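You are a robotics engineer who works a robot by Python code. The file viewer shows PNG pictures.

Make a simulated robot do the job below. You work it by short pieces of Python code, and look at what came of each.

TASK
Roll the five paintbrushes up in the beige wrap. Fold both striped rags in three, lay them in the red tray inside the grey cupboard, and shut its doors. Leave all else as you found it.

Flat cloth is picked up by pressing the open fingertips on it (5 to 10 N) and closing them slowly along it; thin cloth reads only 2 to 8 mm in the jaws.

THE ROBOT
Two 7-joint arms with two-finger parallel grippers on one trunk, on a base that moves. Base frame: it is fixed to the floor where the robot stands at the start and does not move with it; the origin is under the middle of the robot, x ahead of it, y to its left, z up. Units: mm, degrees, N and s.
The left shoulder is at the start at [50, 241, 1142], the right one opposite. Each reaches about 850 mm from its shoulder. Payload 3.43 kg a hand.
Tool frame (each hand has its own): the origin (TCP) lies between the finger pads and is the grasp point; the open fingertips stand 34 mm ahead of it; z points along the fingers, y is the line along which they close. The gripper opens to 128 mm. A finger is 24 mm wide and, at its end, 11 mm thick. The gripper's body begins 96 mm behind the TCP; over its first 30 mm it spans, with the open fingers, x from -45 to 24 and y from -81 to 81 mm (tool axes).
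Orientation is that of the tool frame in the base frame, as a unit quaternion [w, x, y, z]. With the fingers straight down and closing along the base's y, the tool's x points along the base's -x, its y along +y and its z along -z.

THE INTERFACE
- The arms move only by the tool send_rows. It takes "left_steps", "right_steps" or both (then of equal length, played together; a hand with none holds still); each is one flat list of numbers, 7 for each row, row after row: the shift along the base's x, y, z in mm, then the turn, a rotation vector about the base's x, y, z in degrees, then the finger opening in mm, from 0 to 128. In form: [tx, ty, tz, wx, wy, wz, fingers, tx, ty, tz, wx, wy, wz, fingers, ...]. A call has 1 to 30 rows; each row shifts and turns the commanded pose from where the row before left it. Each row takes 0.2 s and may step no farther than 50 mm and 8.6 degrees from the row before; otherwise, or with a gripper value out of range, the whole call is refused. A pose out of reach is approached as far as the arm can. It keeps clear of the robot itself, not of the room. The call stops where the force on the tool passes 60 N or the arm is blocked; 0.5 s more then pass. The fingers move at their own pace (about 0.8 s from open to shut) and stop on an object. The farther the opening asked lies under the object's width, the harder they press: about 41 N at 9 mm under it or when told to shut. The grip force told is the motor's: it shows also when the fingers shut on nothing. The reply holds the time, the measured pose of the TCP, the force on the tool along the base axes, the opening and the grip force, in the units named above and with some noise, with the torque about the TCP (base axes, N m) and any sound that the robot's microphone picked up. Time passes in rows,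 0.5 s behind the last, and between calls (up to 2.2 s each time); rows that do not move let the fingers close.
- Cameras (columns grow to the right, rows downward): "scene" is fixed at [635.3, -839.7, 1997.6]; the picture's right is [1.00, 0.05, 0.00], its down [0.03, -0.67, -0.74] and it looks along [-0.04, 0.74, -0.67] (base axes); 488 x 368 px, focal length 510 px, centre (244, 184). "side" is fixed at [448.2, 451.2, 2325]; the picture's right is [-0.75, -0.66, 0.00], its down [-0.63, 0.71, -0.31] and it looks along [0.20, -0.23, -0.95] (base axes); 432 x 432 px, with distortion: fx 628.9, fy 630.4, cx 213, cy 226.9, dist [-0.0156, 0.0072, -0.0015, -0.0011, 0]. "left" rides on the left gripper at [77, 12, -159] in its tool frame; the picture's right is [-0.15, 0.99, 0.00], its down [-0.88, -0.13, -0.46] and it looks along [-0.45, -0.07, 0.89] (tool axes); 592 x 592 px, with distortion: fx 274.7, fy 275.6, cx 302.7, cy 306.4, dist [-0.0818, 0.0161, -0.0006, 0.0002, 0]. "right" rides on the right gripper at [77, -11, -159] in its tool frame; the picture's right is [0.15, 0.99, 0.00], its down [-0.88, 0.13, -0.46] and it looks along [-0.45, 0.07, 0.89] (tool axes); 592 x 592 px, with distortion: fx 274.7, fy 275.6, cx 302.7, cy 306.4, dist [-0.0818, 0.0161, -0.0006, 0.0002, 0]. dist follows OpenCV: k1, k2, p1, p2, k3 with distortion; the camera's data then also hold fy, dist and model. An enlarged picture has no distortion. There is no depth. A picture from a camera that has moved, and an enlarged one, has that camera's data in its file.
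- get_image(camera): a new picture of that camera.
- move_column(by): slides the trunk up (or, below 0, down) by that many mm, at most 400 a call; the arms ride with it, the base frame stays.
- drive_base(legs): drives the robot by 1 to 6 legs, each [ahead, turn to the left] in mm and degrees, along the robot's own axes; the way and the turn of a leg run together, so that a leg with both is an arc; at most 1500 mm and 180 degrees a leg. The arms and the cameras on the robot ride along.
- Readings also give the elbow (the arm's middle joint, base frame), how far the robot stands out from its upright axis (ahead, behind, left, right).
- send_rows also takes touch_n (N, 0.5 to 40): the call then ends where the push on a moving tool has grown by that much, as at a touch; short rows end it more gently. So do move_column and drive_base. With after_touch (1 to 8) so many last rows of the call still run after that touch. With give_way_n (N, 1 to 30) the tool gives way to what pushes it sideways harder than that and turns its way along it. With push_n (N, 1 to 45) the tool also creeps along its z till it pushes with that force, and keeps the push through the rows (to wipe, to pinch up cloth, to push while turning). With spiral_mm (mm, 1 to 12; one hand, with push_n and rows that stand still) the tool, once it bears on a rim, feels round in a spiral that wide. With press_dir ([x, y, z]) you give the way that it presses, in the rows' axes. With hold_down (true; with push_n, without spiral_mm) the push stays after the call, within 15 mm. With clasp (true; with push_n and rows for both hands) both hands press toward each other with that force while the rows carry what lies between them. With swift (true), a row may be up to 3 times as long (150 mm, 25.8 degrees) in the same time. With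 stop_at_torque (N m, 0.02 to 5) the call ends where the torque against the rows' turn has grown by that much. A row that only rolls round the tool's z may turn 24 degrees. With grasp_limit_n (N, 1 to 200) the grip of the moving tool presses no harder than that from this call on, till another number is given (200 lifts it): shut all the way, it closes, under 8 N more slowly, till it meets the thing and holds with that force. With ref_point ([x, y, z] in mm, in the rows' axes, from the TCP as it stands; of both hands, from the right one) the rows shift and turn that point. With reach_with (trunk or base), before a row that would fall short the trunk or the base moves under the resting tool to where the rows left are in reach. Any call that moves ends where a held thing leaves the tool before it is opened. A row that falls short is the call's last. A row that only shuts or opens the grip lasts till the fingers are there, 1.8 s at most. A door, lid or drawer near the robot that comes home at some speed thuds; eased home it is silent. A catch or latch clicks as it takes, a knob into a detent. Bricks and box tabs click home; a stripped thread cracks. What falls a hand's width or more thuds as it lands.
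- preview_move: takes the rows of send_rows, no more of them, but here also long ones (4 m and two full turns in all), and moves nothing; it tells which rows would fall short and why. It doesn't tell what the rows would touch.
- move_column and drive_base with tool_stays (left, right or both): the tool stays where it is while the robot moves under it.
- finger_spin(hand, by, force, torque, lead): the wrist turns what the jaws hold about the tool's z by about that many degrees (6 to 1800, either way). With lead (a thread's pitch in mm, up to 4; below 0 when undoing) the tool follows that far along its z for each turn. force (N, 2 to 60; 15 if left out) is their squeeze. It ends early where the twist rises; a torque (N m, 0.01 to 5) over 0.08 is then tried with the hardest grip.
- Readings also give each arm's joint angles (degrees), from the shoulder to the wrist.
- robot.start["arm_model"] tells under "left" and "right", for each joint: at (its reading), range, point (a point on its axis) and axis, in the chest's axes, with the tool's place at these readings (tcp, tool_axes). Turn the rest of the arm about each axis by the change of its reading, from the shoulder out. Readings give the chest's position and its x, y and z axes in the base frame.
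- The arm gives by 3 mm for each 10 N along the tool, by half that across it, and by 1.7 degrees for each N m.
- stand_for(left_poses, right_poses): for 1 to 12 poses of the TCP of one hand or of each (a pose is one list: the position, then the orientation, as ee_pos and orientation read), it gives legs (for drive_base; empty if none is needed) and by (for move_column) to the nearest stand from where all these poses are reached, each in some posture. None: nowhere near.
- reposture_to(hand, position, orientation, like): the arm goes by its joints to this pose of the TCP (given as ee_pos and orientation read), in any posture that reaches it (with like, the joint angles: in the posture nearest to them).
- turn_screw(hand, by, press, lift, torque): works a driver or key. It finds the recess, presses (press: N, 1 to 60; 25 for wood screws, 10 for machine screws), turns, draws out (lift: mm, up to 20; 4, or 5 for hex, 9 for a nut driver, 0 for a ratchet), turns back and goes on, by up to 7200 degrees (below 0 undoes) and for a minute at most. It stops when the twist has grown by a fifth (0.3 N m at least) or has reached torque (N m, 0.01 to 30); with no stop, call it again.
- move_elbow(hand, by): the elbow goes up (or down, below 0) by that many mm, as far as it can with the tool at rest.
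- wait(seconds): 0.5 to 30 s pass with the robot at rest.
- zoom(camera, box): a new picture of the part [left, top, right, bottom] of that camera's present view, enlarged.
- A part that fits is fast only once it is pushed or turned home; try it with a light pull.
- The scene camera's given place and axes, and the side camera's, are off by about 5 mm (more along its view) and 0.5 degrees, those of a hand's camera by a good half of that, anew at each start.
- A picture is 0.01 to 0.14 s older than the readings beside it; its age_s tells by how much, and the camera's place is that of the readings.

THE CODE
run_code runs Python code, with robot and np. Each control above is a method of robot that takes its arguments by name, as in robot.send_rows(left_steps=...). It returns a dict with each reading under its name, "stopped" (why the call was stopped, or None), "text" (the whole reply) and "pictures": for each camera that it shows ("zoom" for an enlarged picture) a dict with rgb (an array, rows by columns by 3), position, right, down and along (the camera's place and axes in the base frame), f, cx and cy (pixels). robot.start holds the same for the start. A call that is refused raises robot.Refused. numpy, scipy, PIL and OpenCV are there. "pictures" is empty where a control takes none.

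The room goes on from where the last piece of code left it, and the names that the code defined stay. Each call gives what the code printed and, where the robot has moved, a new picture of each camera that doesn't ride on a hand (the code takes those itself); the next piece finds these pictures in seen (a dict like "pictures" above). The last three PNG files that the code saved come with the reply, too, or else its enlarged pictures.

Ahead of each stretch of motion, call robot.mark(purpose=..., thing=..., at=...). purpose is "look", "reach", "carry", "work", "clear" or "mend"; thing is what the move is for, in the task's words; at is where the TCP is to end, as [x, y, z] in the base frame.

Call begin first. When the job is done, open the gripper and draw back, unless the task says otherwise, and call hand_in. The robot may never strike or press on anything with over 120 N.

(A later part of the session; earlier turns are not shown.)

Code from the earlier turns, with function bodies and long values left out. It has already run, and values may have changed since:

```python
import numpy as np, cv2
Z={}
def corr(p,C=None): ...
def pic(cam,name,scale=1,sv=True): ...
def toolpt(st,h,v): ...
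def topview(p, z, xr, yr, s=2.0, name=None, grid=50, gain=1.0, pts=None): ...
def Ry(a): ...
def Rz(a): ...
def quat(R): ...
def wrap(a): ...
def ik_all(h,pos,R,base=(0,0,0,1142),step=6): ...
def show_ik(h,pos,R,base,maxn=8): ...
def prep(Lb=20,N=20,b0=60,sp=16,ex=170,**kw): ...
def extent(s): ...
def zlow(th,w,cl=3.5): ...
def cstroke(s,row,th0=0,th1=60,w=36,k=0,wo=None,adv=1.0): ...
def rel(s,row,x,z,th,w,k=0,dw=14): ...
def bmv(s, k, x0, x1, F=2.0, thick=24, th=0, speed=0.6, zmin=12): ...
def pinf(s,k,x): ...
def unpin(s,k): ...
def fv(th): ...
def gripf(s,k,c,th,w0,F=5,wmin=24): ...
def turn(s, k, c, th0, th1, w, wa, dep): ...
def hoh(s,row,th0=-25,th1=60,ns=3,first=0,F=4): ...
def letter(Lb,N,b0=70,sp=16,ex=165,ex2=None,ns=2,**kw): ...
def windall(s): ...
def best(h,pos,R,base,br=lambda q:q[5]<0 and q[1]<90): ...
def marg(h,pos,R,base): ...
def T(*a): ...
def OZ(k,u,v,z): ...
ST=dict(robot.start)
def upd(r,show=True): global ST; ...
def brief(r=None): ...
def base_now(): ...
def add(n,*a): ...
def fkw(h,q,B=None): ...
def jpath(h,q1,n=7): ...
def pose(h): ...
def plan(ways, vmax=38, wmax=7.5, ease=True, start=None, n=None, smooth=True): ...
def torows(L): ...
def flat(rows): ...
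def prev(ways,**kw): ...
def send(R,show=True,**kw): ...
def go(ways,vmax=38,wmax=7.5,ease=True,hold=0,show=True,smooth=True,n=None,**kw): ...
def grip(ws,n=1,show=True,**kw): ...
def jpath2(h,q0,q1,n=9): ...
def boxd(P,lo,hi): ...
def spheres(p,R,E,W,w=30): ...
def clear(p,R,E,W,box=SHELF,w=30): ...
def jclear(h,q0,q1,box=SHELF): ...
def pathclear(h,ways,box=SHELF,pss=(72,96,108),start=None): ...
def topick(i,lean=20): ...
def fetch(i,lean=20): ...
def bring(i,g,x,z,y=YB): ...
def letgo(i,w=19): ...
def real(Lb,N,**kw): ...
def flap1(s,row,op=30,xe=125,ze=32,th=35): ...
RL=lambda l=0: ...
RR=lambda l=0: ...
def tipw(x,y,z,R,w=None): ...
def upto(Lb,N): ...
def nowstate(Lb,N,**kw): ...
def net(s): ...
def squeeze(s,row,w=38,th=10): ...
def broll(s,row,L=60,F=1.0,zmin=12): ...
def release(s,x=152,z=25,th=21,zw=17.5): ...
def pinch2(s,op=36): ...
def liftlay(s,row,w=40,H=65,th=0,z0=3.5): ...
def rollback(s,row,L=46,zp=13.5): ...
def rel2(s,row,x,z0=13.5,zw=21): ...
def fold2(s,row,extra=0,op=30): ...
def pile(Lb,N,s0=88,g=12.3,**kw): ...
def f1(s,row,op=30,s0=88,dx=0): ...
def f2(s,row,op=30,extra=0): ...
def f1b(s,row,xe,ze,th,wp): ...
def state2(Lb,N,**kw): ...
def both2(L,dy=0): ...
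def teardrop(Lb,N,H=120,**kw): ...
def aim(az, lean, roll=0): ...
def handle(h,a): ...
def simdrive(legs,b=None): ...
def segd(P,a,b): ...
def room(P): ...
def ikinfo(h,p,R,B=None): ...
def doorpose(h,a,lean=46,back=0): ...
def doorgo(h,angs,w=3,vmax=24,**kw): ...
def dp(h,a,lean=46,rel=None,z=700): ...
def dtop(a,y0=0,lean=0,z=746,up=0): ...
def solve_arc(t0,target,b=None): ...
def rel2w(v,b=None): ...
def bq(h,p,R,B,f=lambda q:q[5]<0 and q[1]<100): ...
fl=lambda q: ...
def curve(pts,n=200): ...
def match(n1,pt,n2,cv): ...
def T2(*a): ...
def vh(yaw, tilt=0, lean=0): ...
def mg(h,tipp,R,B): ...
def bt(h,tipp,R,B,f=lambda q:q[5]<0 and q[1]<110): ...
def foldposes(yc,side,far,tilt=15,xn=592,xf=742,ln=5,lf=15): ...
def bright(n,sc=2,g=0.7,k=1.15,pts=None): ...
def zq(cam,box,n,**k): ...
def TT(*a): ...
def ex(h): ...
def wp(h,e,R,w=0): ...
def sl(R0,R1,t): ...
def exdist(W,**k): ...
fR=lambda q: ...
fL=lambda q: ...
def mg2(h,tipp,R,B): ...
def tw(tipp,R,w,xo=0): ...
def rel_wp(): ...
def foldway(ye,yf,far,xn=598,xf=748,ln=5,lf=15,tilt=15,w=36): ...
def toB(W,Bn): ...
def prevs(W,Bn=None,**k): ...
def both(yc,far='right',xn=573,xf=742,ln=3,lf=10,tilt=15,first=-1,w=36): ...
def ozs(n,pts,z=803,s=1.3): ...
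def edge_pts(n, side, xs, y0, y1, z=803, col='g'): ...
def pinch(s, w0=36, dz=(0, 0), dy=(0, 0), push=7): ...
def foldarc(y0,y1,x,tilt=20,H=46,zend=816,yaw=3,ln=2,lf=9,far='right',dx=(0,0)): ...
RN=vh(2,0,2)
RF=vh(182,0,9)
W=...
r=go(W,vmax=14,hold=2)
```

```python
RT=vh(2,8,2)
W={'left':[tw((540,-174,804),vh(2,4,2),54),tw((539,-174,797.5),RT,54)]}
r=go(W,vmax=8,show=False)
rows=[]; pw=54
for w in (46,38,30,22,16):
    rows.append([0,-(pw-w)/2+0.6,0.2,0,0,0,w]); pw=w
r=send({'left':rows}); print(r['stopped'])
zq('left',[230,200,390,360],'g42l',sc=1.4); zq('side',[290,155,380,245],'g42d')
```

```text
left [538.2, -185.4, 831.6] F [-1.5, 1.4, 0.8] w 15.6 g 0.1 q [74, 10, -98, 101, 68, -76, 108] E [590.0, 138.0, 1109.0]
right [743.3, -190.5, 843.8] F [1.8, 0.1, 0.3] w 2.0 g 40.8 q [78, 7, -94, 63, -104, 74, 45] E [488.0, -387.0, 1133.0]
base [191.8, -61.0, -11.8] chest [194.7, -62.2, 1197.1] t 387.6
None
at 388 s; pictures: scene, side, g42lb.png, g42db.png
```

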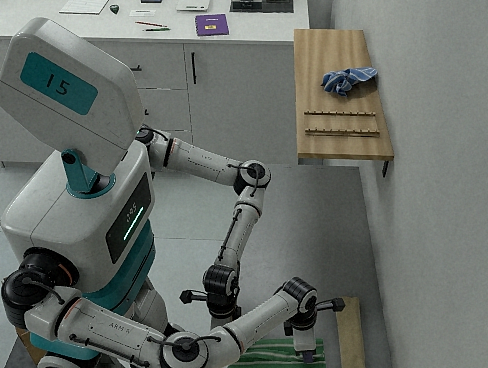

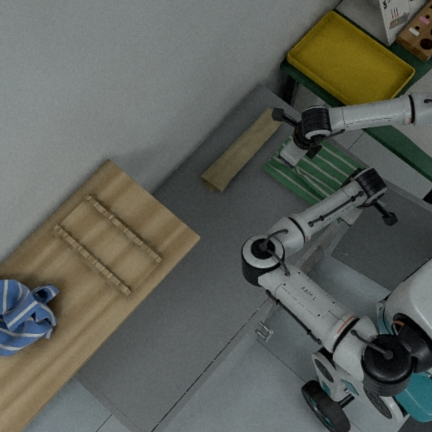

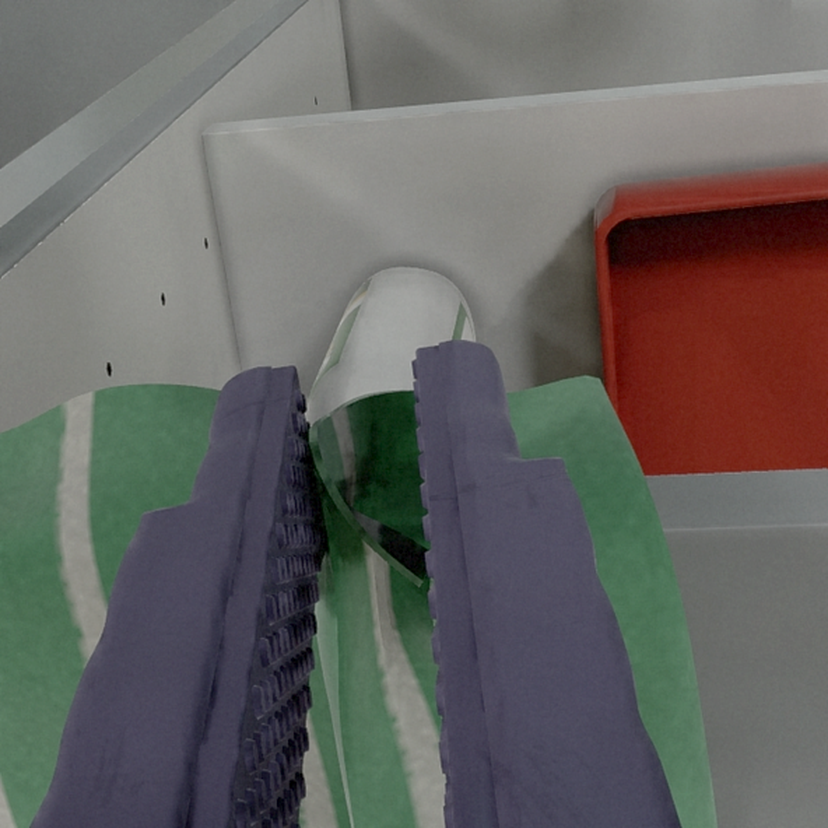

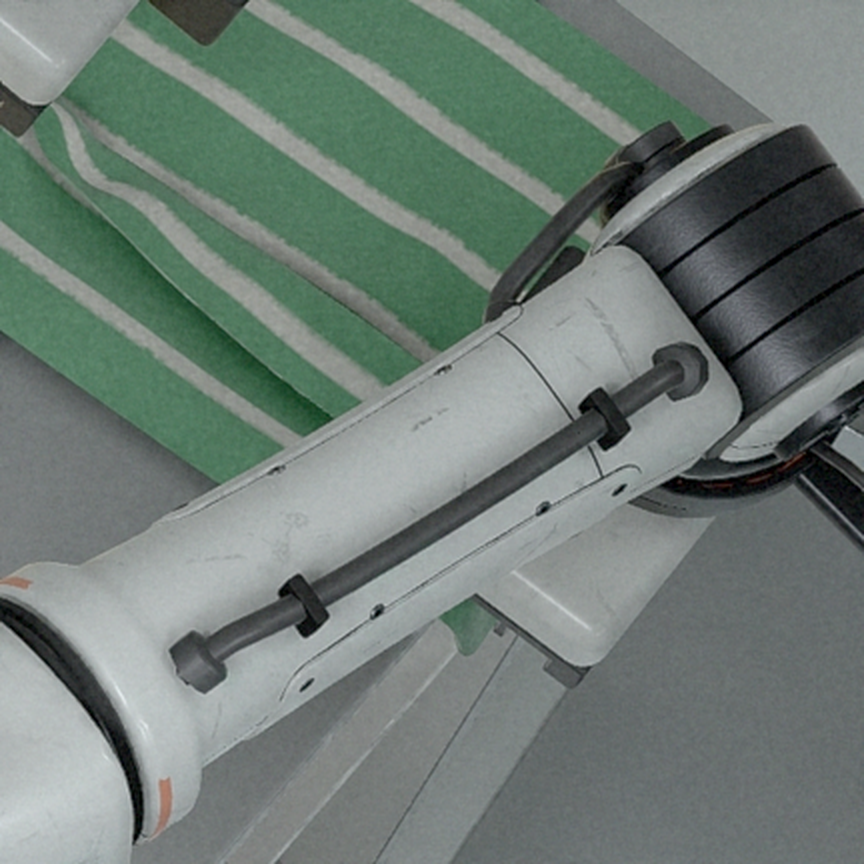

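```python
def onpad(n,u,v,h,ytool):
    c=corr(Z[n]); p,R=pose(h); o=np.array(c['position']); d=OZ(n,u,v,0)-o
    t=(ytool-(o-p)@R[:,1])/(d@R[:,1]); X=o+t*d; return np.round(X,1),np.round(R.T@(X-p),1)
print(onpad('g42l',424/1.4,586/1.4,'left',7), onpad('g42l',312/1.4,432/1.4,'left',-7))
for z in (815,825,835): print(np.round(OZ('g42l',424/1.4,586/1.4,z)))
```

```text
(array([ 524.9, -174.2,  864.4]), array([ 12. ,   7. , -34.4])) (array([ 531. , -195.3,  812.8]), array([ 8.1, -7. , 19.8]))
[ 554. -182.  815.]
[ 548. -180.  825.]
[ 542. -179.  835.]
at 388 s; pictures: none, as the robot has not moved
```

```python
rows=[[1,0,5,0,0,0,14],[4,-1,4,0,0,0,14],[3,-1,0,0,0,0,0],[0,0,0,0,0,0,0]]
r=send({'left':rows}); print(r['stopped'])
zq('left',[230,200,390,360],'g43l',sc=1.4); zq('side',[280,150,380,250],'g43d'); zq('scene',[215,318,335,368],'g43s')
```

```text
left [545.8, -187.1, 840.9] F [-1.2, 0.8, 0.2] w 2.7 g 41.3 q [76, 10, -98, 101, 70, -76, 107] E [593.0, 137.0, 1117.0]
right [743.3, -190.6, 843.9] F [1.4, 0.1, 0.8] w 2.0 g 40.9 q [78, 7, -94, 63, -104, 74, 45] E [488.0, -387.0, 1133.0]
base [191.8, -61.0, -11.8] chest [194.7, -62.1, 1196.1] t 388.9
None
at 389 s; pictures: scene, side, g43lb.png, g43db.png, g43sb.png
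```

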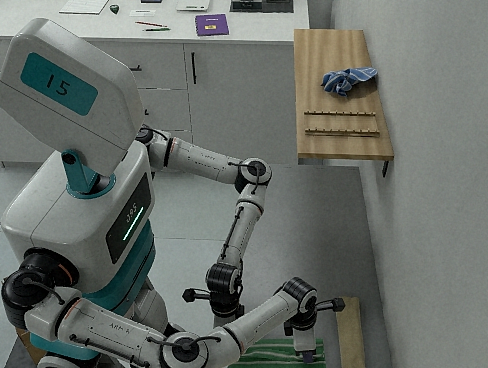

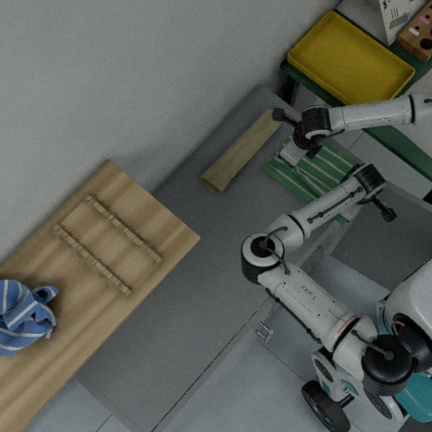

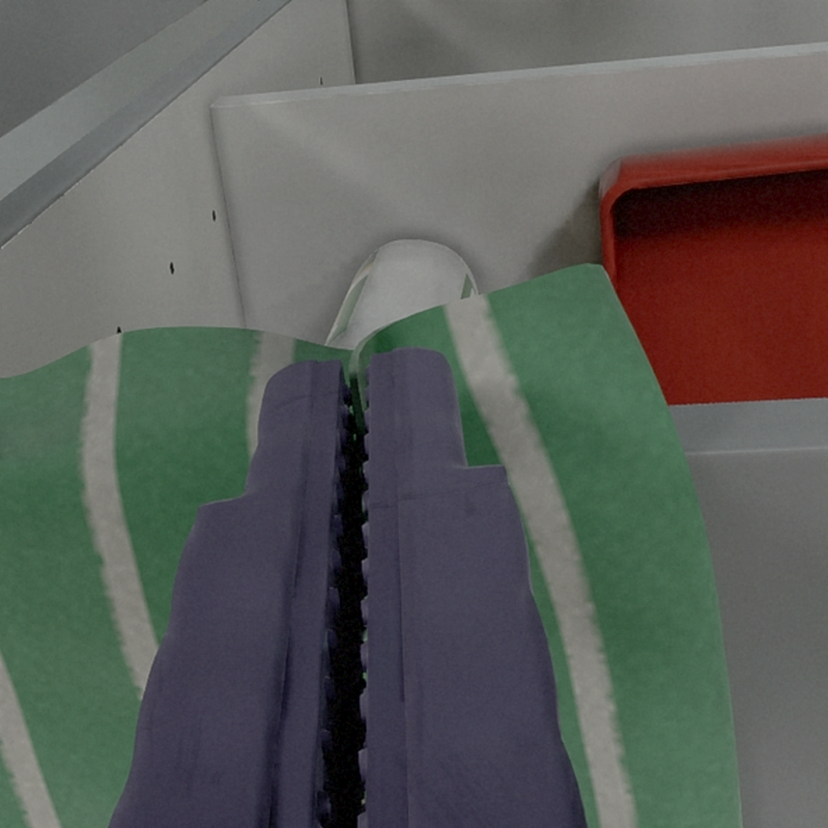

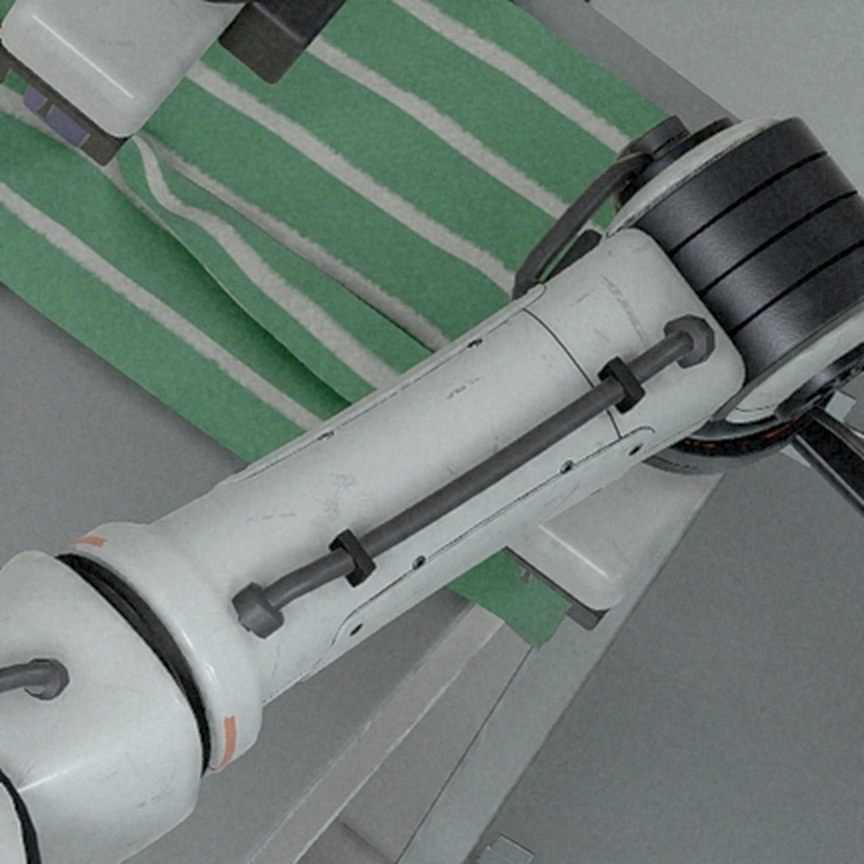

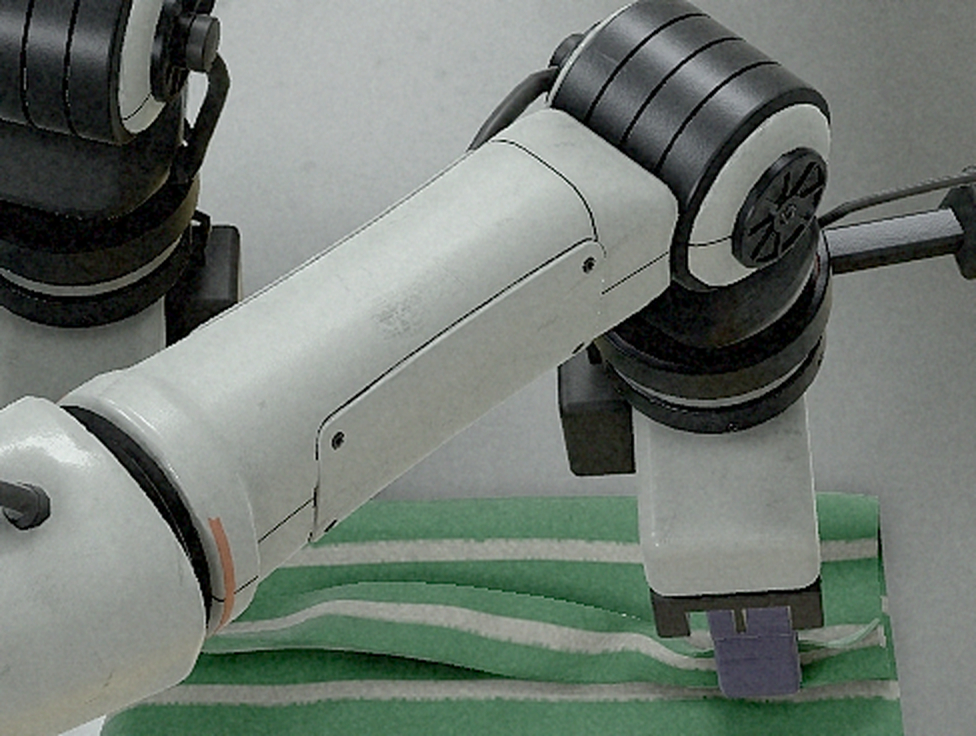

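```python
tl=toolpt(ST,'left',np.array([0,0,34.])); tr=toolpt(ST,'right',np.array([0,0,34.])); print(tl,tr)
for ln,dx in [(16,-11),(10,-13),(5,-15)]:
    W={'left':[tw(tl+[dx*0.7,-1,7],vh(2,-5,(ln+2)/2),0),tw(tl+[dx,-4,7],vh(2,-20,ln),0)],
       'right':[tw(tr+[1,0,5],vh(182,-12,8),0),tw(tr+[2,0,4],vh(182,-35,7),0)]}
    t=prevs(W); print(ln,t)
    if 'every row' in t: break
if 'every row' in t:
    r=go(W,vmax=10,wmax=6,hold=1); print(r['stopped'])
    zq('left',[230,200,390,360],'g44l',sc=1.2); zq('side',[265,130,385,250],'g44d'); zq('scene',[215,318,335,368],'g44s')
```

```text
[ 546.9 -191.8  807.2] [ 748.4 -190.7  810.3]
16 preview 7 rows: every row is in reach
left [526.5, -206.8, 845.2] F [-1.8, 1.2, 0.7] w 2.7 g 40.9 q [75, -17, -103, 78, 69, -103, 109] E [545.0, -2.0, 1119.0]
right [746.4, -210.9, 841.4] F [0.7, -0.2, 0.3] w 1.7 g 41.6 q [66, 21, -76, 60, -81, 63, 16] E [441.0, -456.0, 1079.0]
base [191.8, -61.0, -11.8] chest [194.7, -62.2, 1196.8] t 391.4
None
at 391 s; pictures: scene, side, g44lb.png, g44db.png, g44sb.png
```

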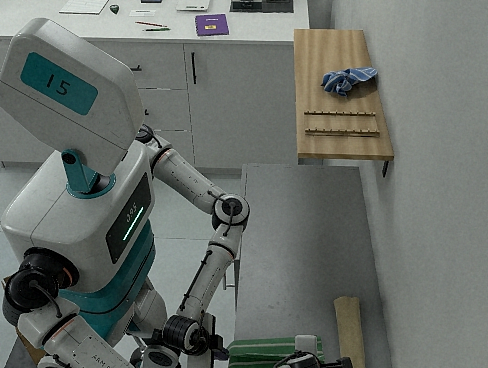

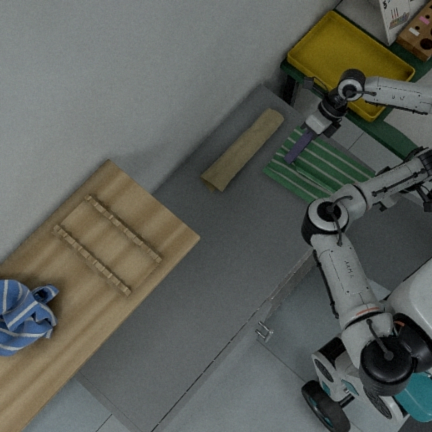

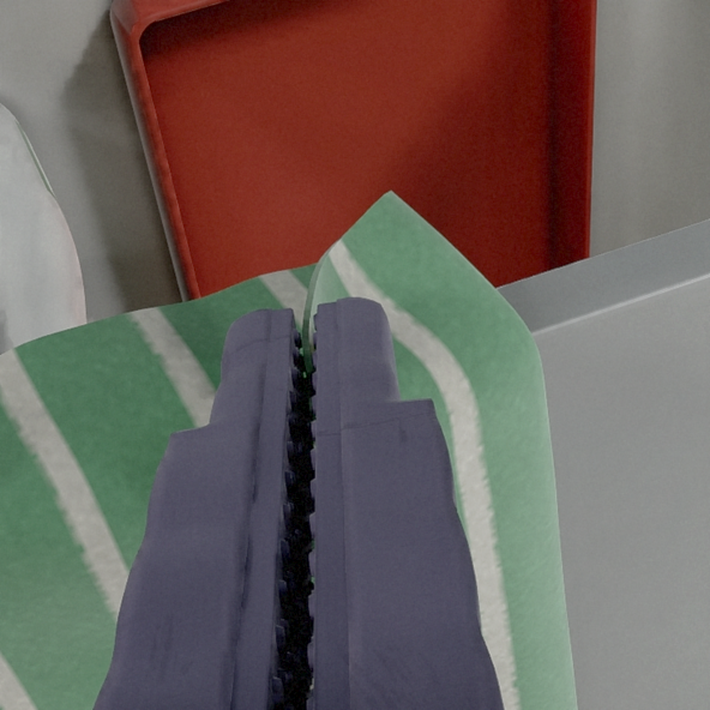

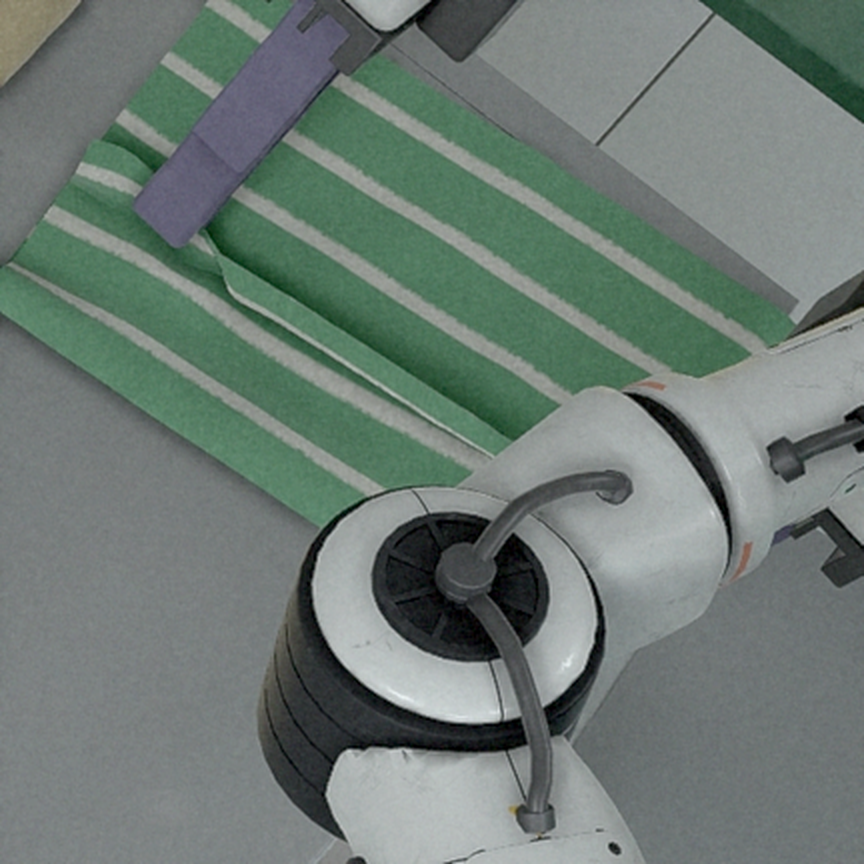

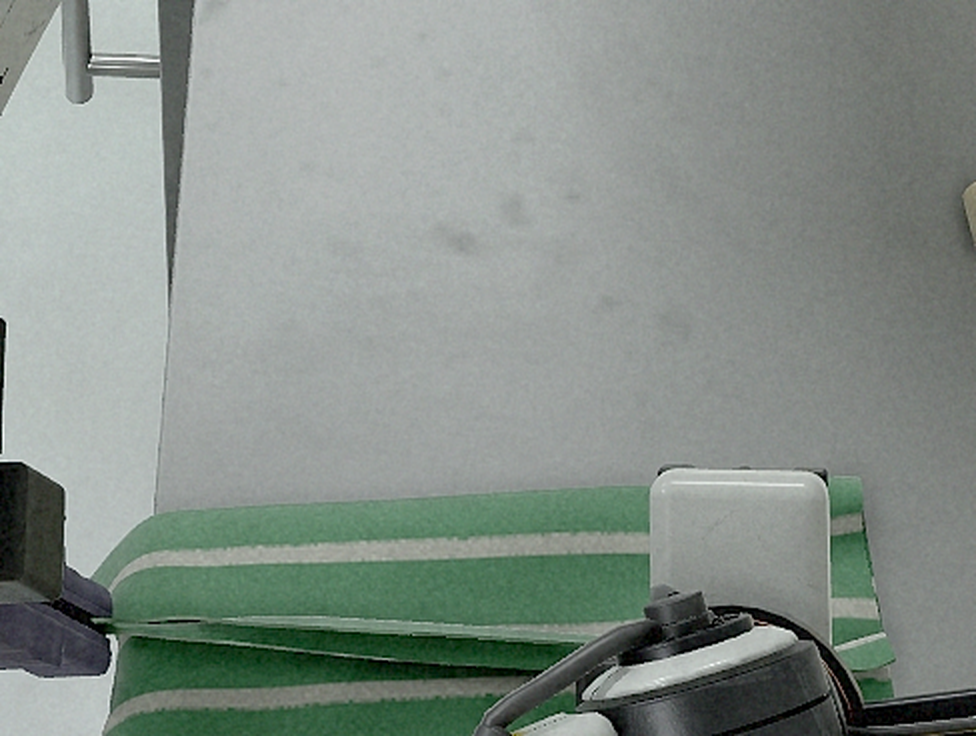

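```python
tl=toolpt(ST,'left',np.array([0,0,34.])); tr=toolpt(ST,'right',np.array([0,0,34.])); print(tl,tr)
W={'left':[tw(tl+[0,-9,-3],vh(2,-18,14),0)],'right':[tw(tr+[0,-14,0],vh(182,-38,7),0)]}
t=prevs(W); print(t)
if 'every row' in t:
    r=go(W,vmax=6,wmax=6,hold=1); print(r['stopped'])
    zq('side',[265,130,385,250],'g45d'); zq('scene',[215,318,335,368],'g45s'); zq('right',[220,190,380,350],'g45r',sc=1.2)
```

```text
[ 535.9 -195.6  814.5] [ 750.7 -191.5  813.8]
preview 2 rows: every row is in reach
left [527.5, -215.1, 842.3] F [-0.9, -0.1, 0.1] w 2.7 g 41.1 q [75, -17, -102, 77, 69, -101, 108] E [545.0, -0.0, 1116.0]
right [745.8, -225.6, 840.7] F [0.7, 0.5, 0.1] w 1.7 g 41.0 q [64, 22, -74, 58, -78, 64, 11] E [435.0, -462.0, 1074.0]
base [191.8, -61.0, -11.8] chest [194.8, -62.1, 1196.8] t 392.5
None
at 393 s; pictures: scene, side, g45db.png, g45sb.png, g45rb.png
```

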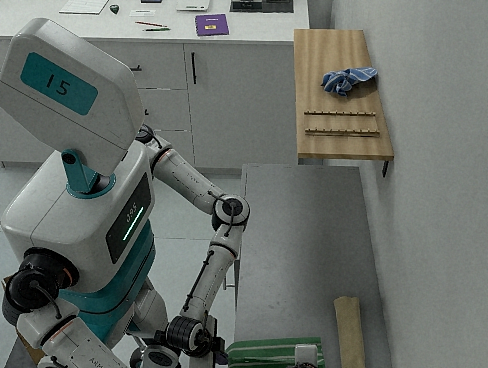

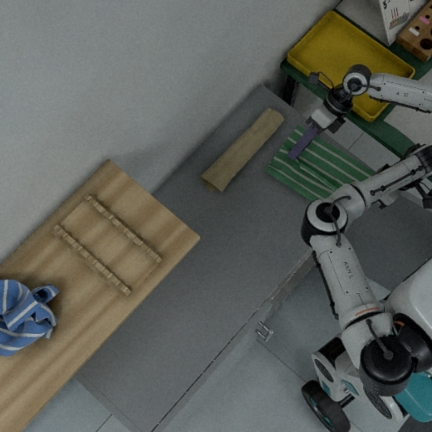

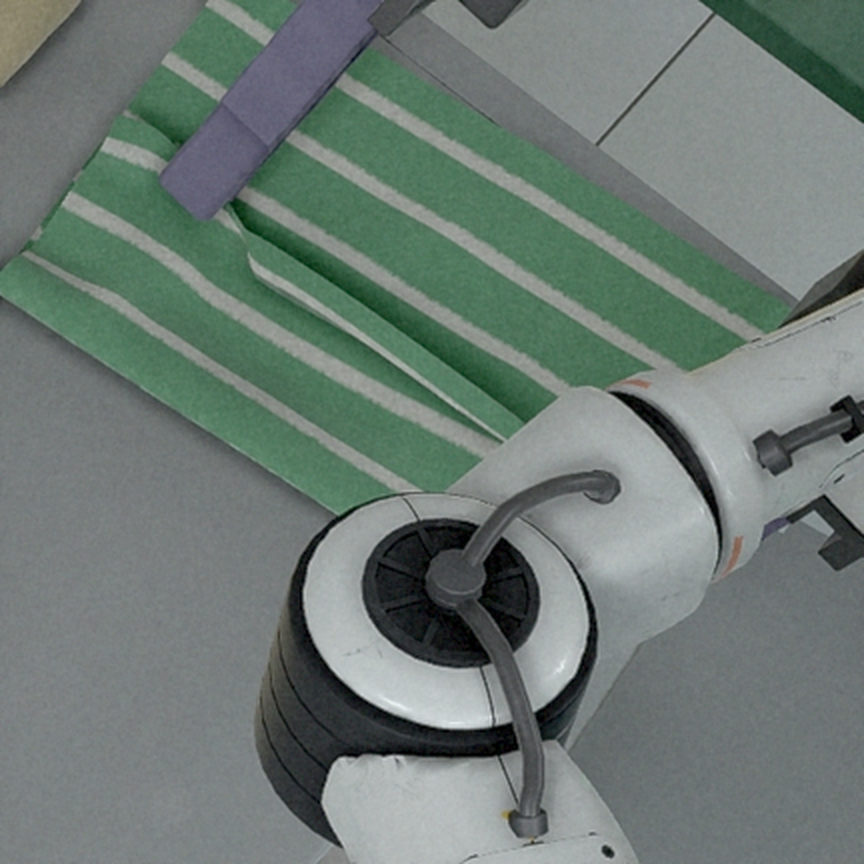

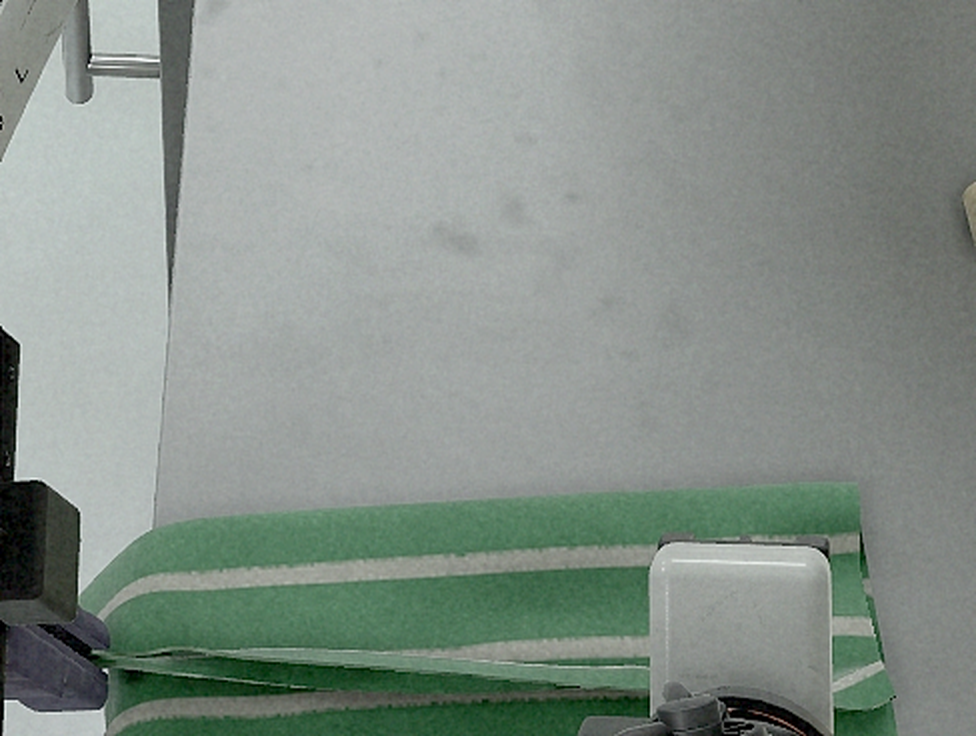

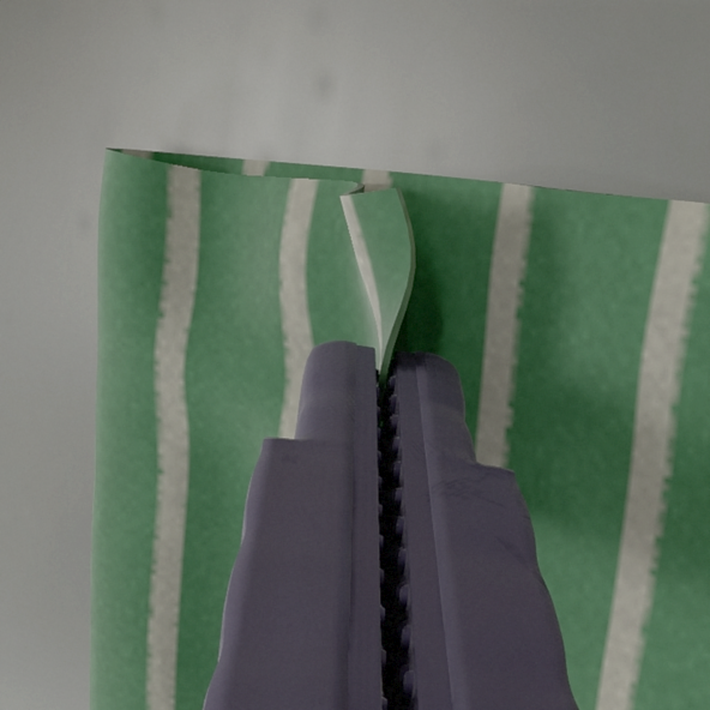

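```python
tl=toolpt(ST,'left',np.array([0,0,34.])); tr=toolpt(ST,'right',np.array([0,0,34.])); print(tl,tr)
W={'left':[tw(tl+[0,3,-1],vh(2,-18,14),0),tw(tl+[0,-9,1],vh(2,-15,12),26),tw(tl+[2,-26,4],vh(2,-8,8),34),tw(tl+[14,-46,28],vh(2,0,3),36)],
   'right':[tw(tr+[0,3,-1],vh(182,-38,7),0),tw(tr+[0,-9,4],vh(182,-31,7),26),tw(tr+[0,-28,4],vh(182,-16,8),34),tw(tr+[0,-48,28],vh(182,-2,9),36)]}
t=prevs(W); print(t)
if 'every row' in t:
    robot.mark(purpose='clear',thing='green striped rag (first fold)',at=[548,-250,873])
    r=go(W,vmax=14,wmax=7,hold=1); print(r['stopped'])
    zq('side',[265,130,385,250],'g46d'); pic('left','g46l',1.4); pic('right','g46r',1.4)
```

```text
[ 535.8 -205.   810.9] [ 750.  -204.9  814.1]
preview 7 rows: every row is in reach
left [548.3, -251.3, 874.0] F [-2.5, 0.3, -0.6] w 36.7 g 0.1 q [75, -7, -90, 81, 73, -90, 102] E [571.0, 47.0, 1119.0]
right [745.1, -254.4, 875.8] F [1.8, -0.1, -1.0] w 34.0 g 0.0 q [80, 18, -91, 70, -102, 75, 39] E [470.0, -443.0, 1146.0]
base [191.7, -61.0, -11.8] chest [194.7, -62.2, 1196.4] t 394.3
None
at 394 s; pictures: scene, side, g46db.png, g46l.png, g46r.png
```

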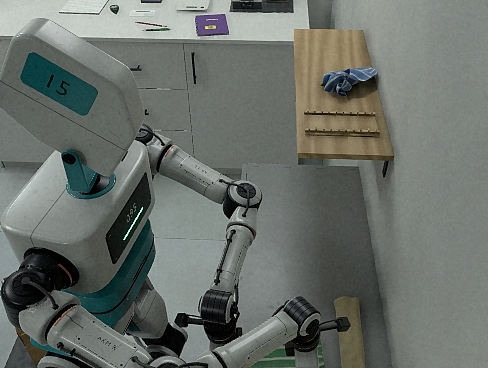

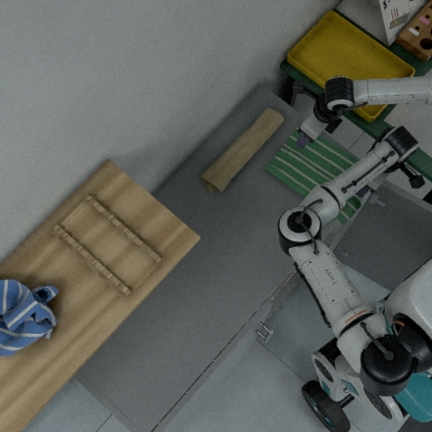

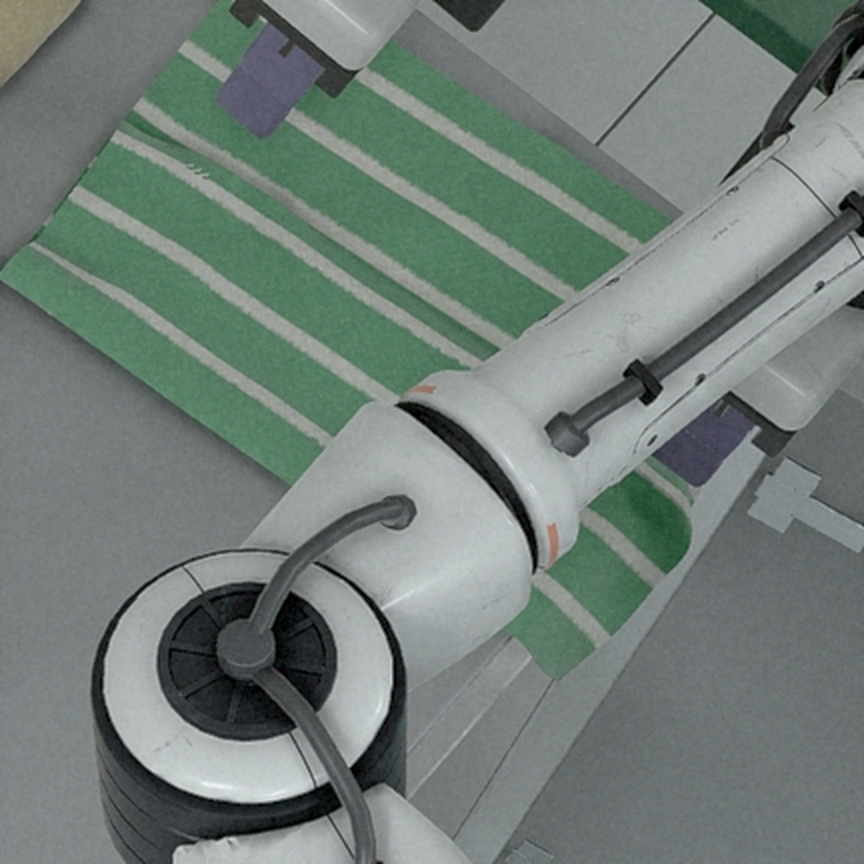

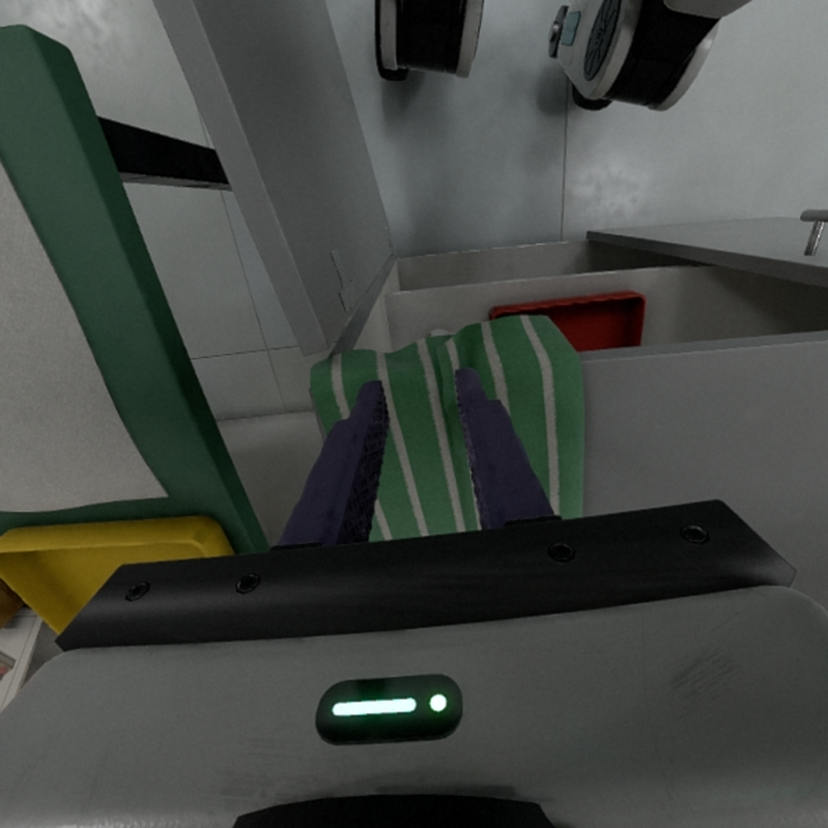

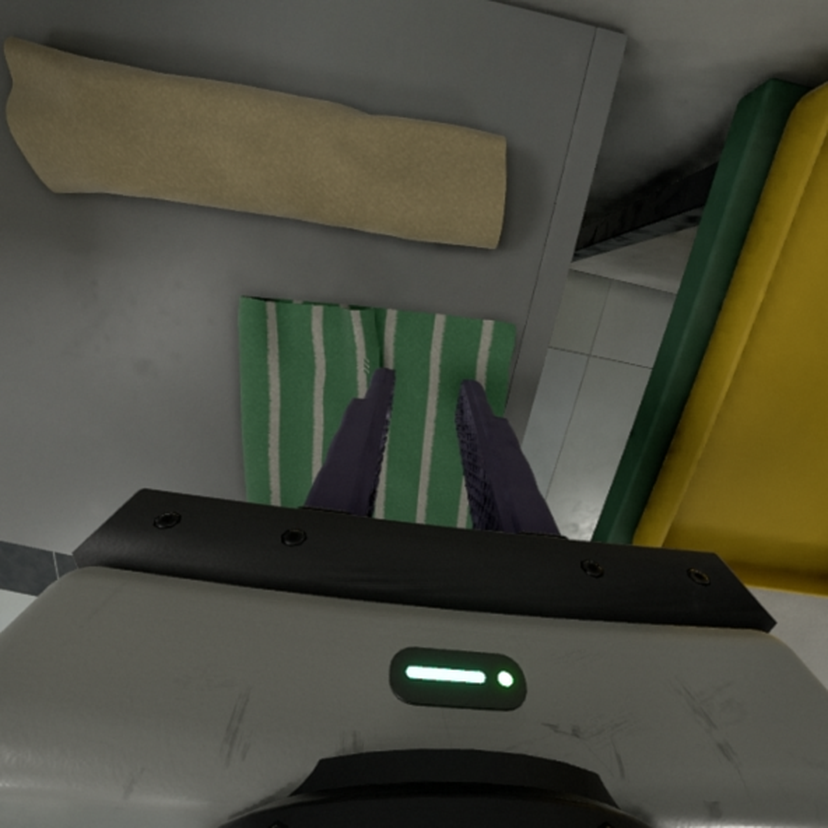

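```python
topview(corr(Z['g46r']),805,(660,830),(-330,-100),s=4,name='g46tr',grid=20,gain=1.5)
topview(corr(Z['g46l']),805,(510,690),(-330,-100),s=4,name='g46tl',grid=20,gain=1.5)
print('crease',edge_pts('g46l',1,[570,600,630,660],-90,-160,z=807),edge_pts('g46r',1,[690,720,750,780],-90,-160,z=807))
print('right',edge_pts('g46l',1,[560,570,580],-322,-270),edge_pts('g46r',1,[750,765,785],-322,-270))
```

```text
crease [-151.5, -147.8, -145.2, -142.5] [-138.2, -136.0, -133.8, -132.2]
right [-322.0, -322.0, -321.8] [-305.5, -303.0, -302.0]
at 394 s; pictures: g46tr.png, g46tl.png
```

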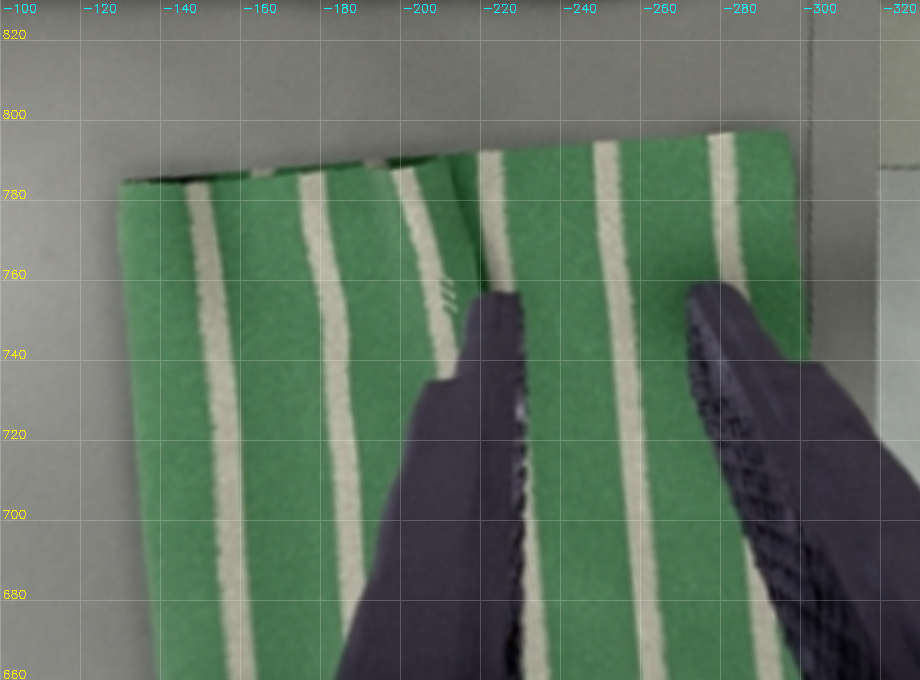

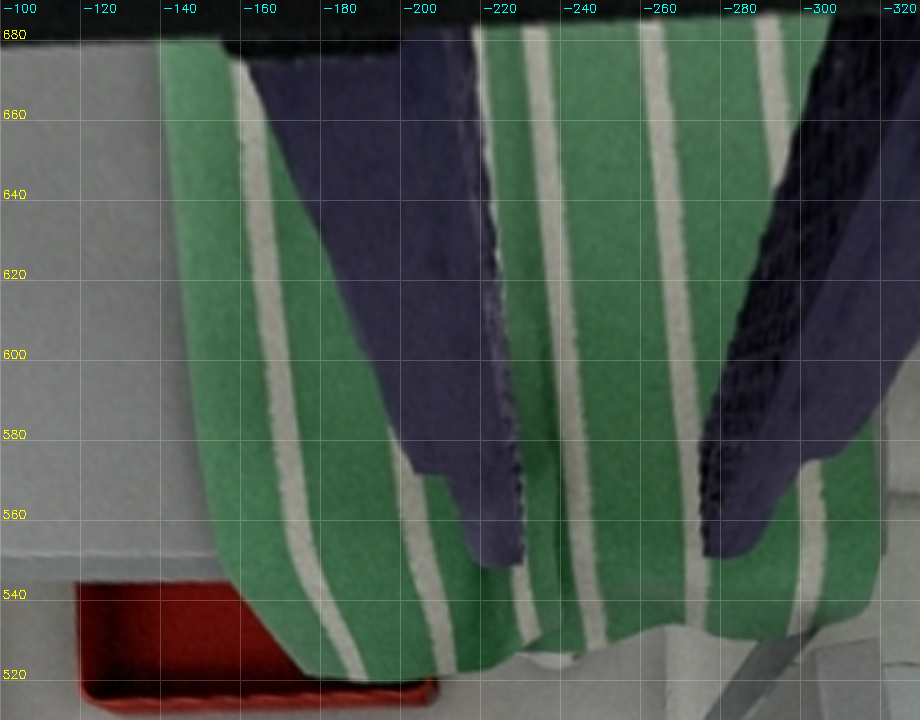

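```python
b=np.array([np.cos(np.radians(140)),np.sin(np.radians(140)),0]); Bc=np.array([797,-297,0.])
RN=vh(5,0,2); RFc=aim(50,-8)@Rz(180)
print(np.round(RFc,2), np.round(vh(230,0,0),2))
RFc=vh(230,0,0)
cF=Bc+b*23.5
Wh={'left':[tw((566,-285,832),RN,36),tw((573,-298,810),RN,36,xo=2)],'right':[tw((770,-275,838),vh(210,0,4),37),tw((cF[0],cF[1],810),RFc,37)]}
Wf={'left':[tw((573,-281,802),RN,0),tw((572,-268,838),vh(5,5,2),0),tw((569,-235,845),vh(5,12,2),0),tw((567,-207,818),vh(5,18,2),0)],
    'right':[tw((765,-270,802),RFc,0),tw((764,-258,836),vh(210,4,0),0),tw((761,-215,845),vh(170,9,0),0),tw((758,-180,818),vh(140,12,0),0)]}
print(prevs({h:Wh[h]+Wf[h] for h in Wh}))
```

```text
[[ 0.6  0.8 -0.1]
 [ 0.8 -0.6 -0.1]
 [-0.1 -0.  -1. ]] [[ 0.6  0.8  0. ]
 [ 0.8 -0.6  0. ]
 [ 0.   0.  -1. ]]
preview 21 rows: every row is in reach
at 394 s; pictures: scene, side
```

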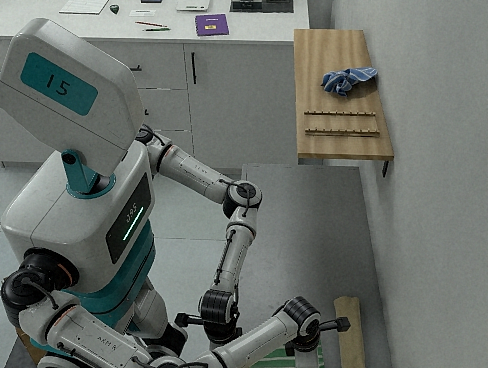

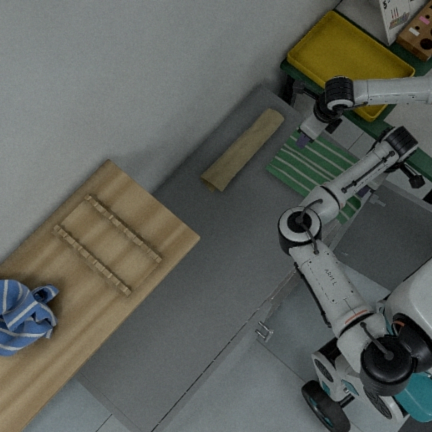

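```python
pic('left','l0');pic('right','r0')
zq('side',[120,80,330,290],'s0')
print(prevs(Wh))
```

```text
preview 8 rows: every row is in reach
at 394 s; pictures: scene, side, l0.png, r0.png, s0b.png
```

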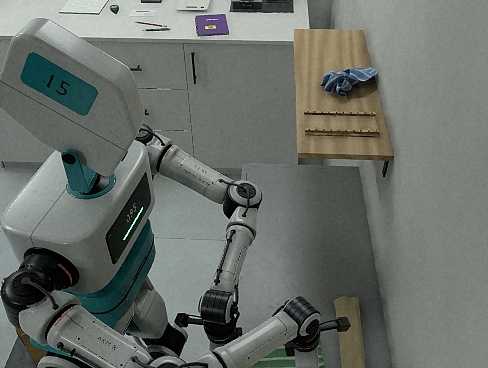

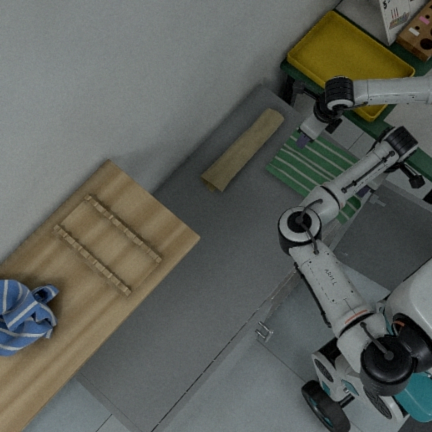

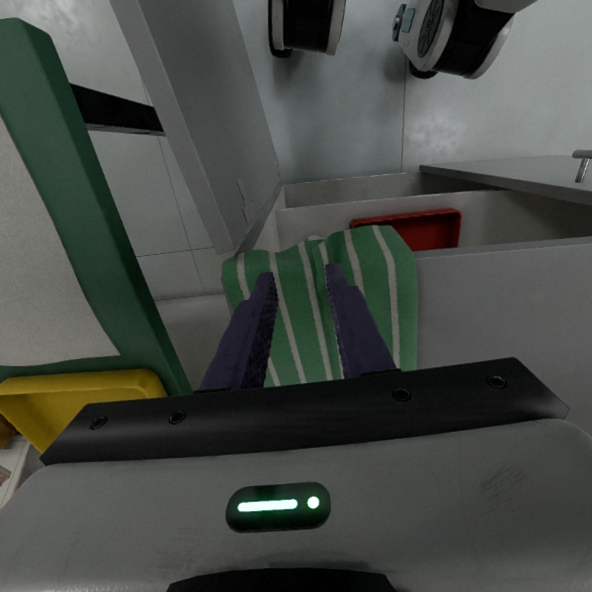

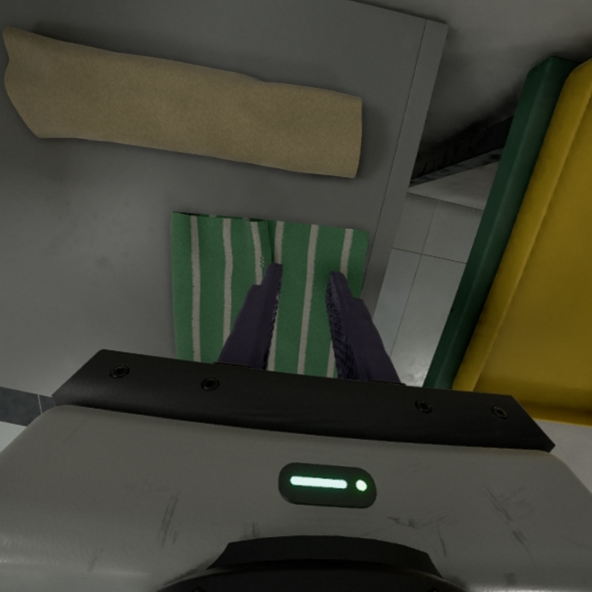

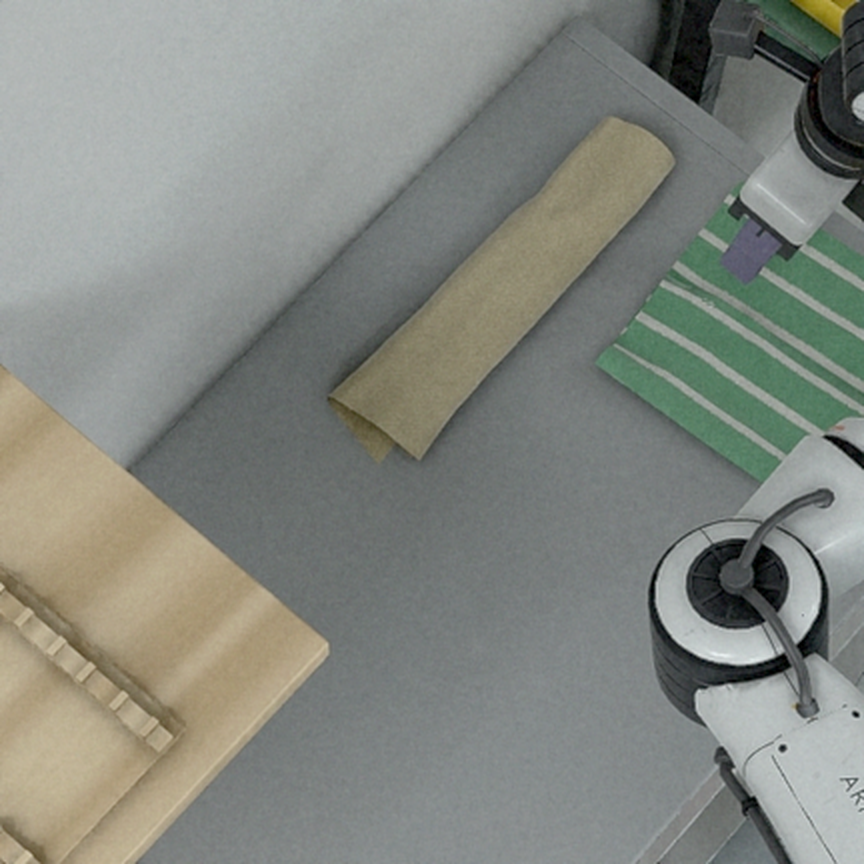

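```python
robot.mark(purpose='reach',thing='green striped rag',at=[574,-298,844])
r=go(Wh,vmax=30,wmax=7.5)
pic('left','l0',sv=False);pic('right','r0',sv=False)
zq('left',[220,220,400,400],'l1');zq('right',[220,220,400,400],'r1')
```

```text
left [573.2, -296.8, 844.5] F [-1.1, -0.1, 1.8] w 36.7 g 0.0 q [73, -16, -91, 60, 72, -86, 94] E [543.0, 1.0, 1110.0]
right [778.8, -281.8, 843.6] F [1.5, 0.9, 0.4] w 37.1 g 0.0 q [82, 1, -105, 32, -82, 76, -31] E [497.0, -359.0, 1151.0]
base [191.8, -61.0, -11.8] chest [194.7, -62.1, 1196.9] t 396.9
at 397 s; pictures: scene, side, l1b.png, r1b.png
```

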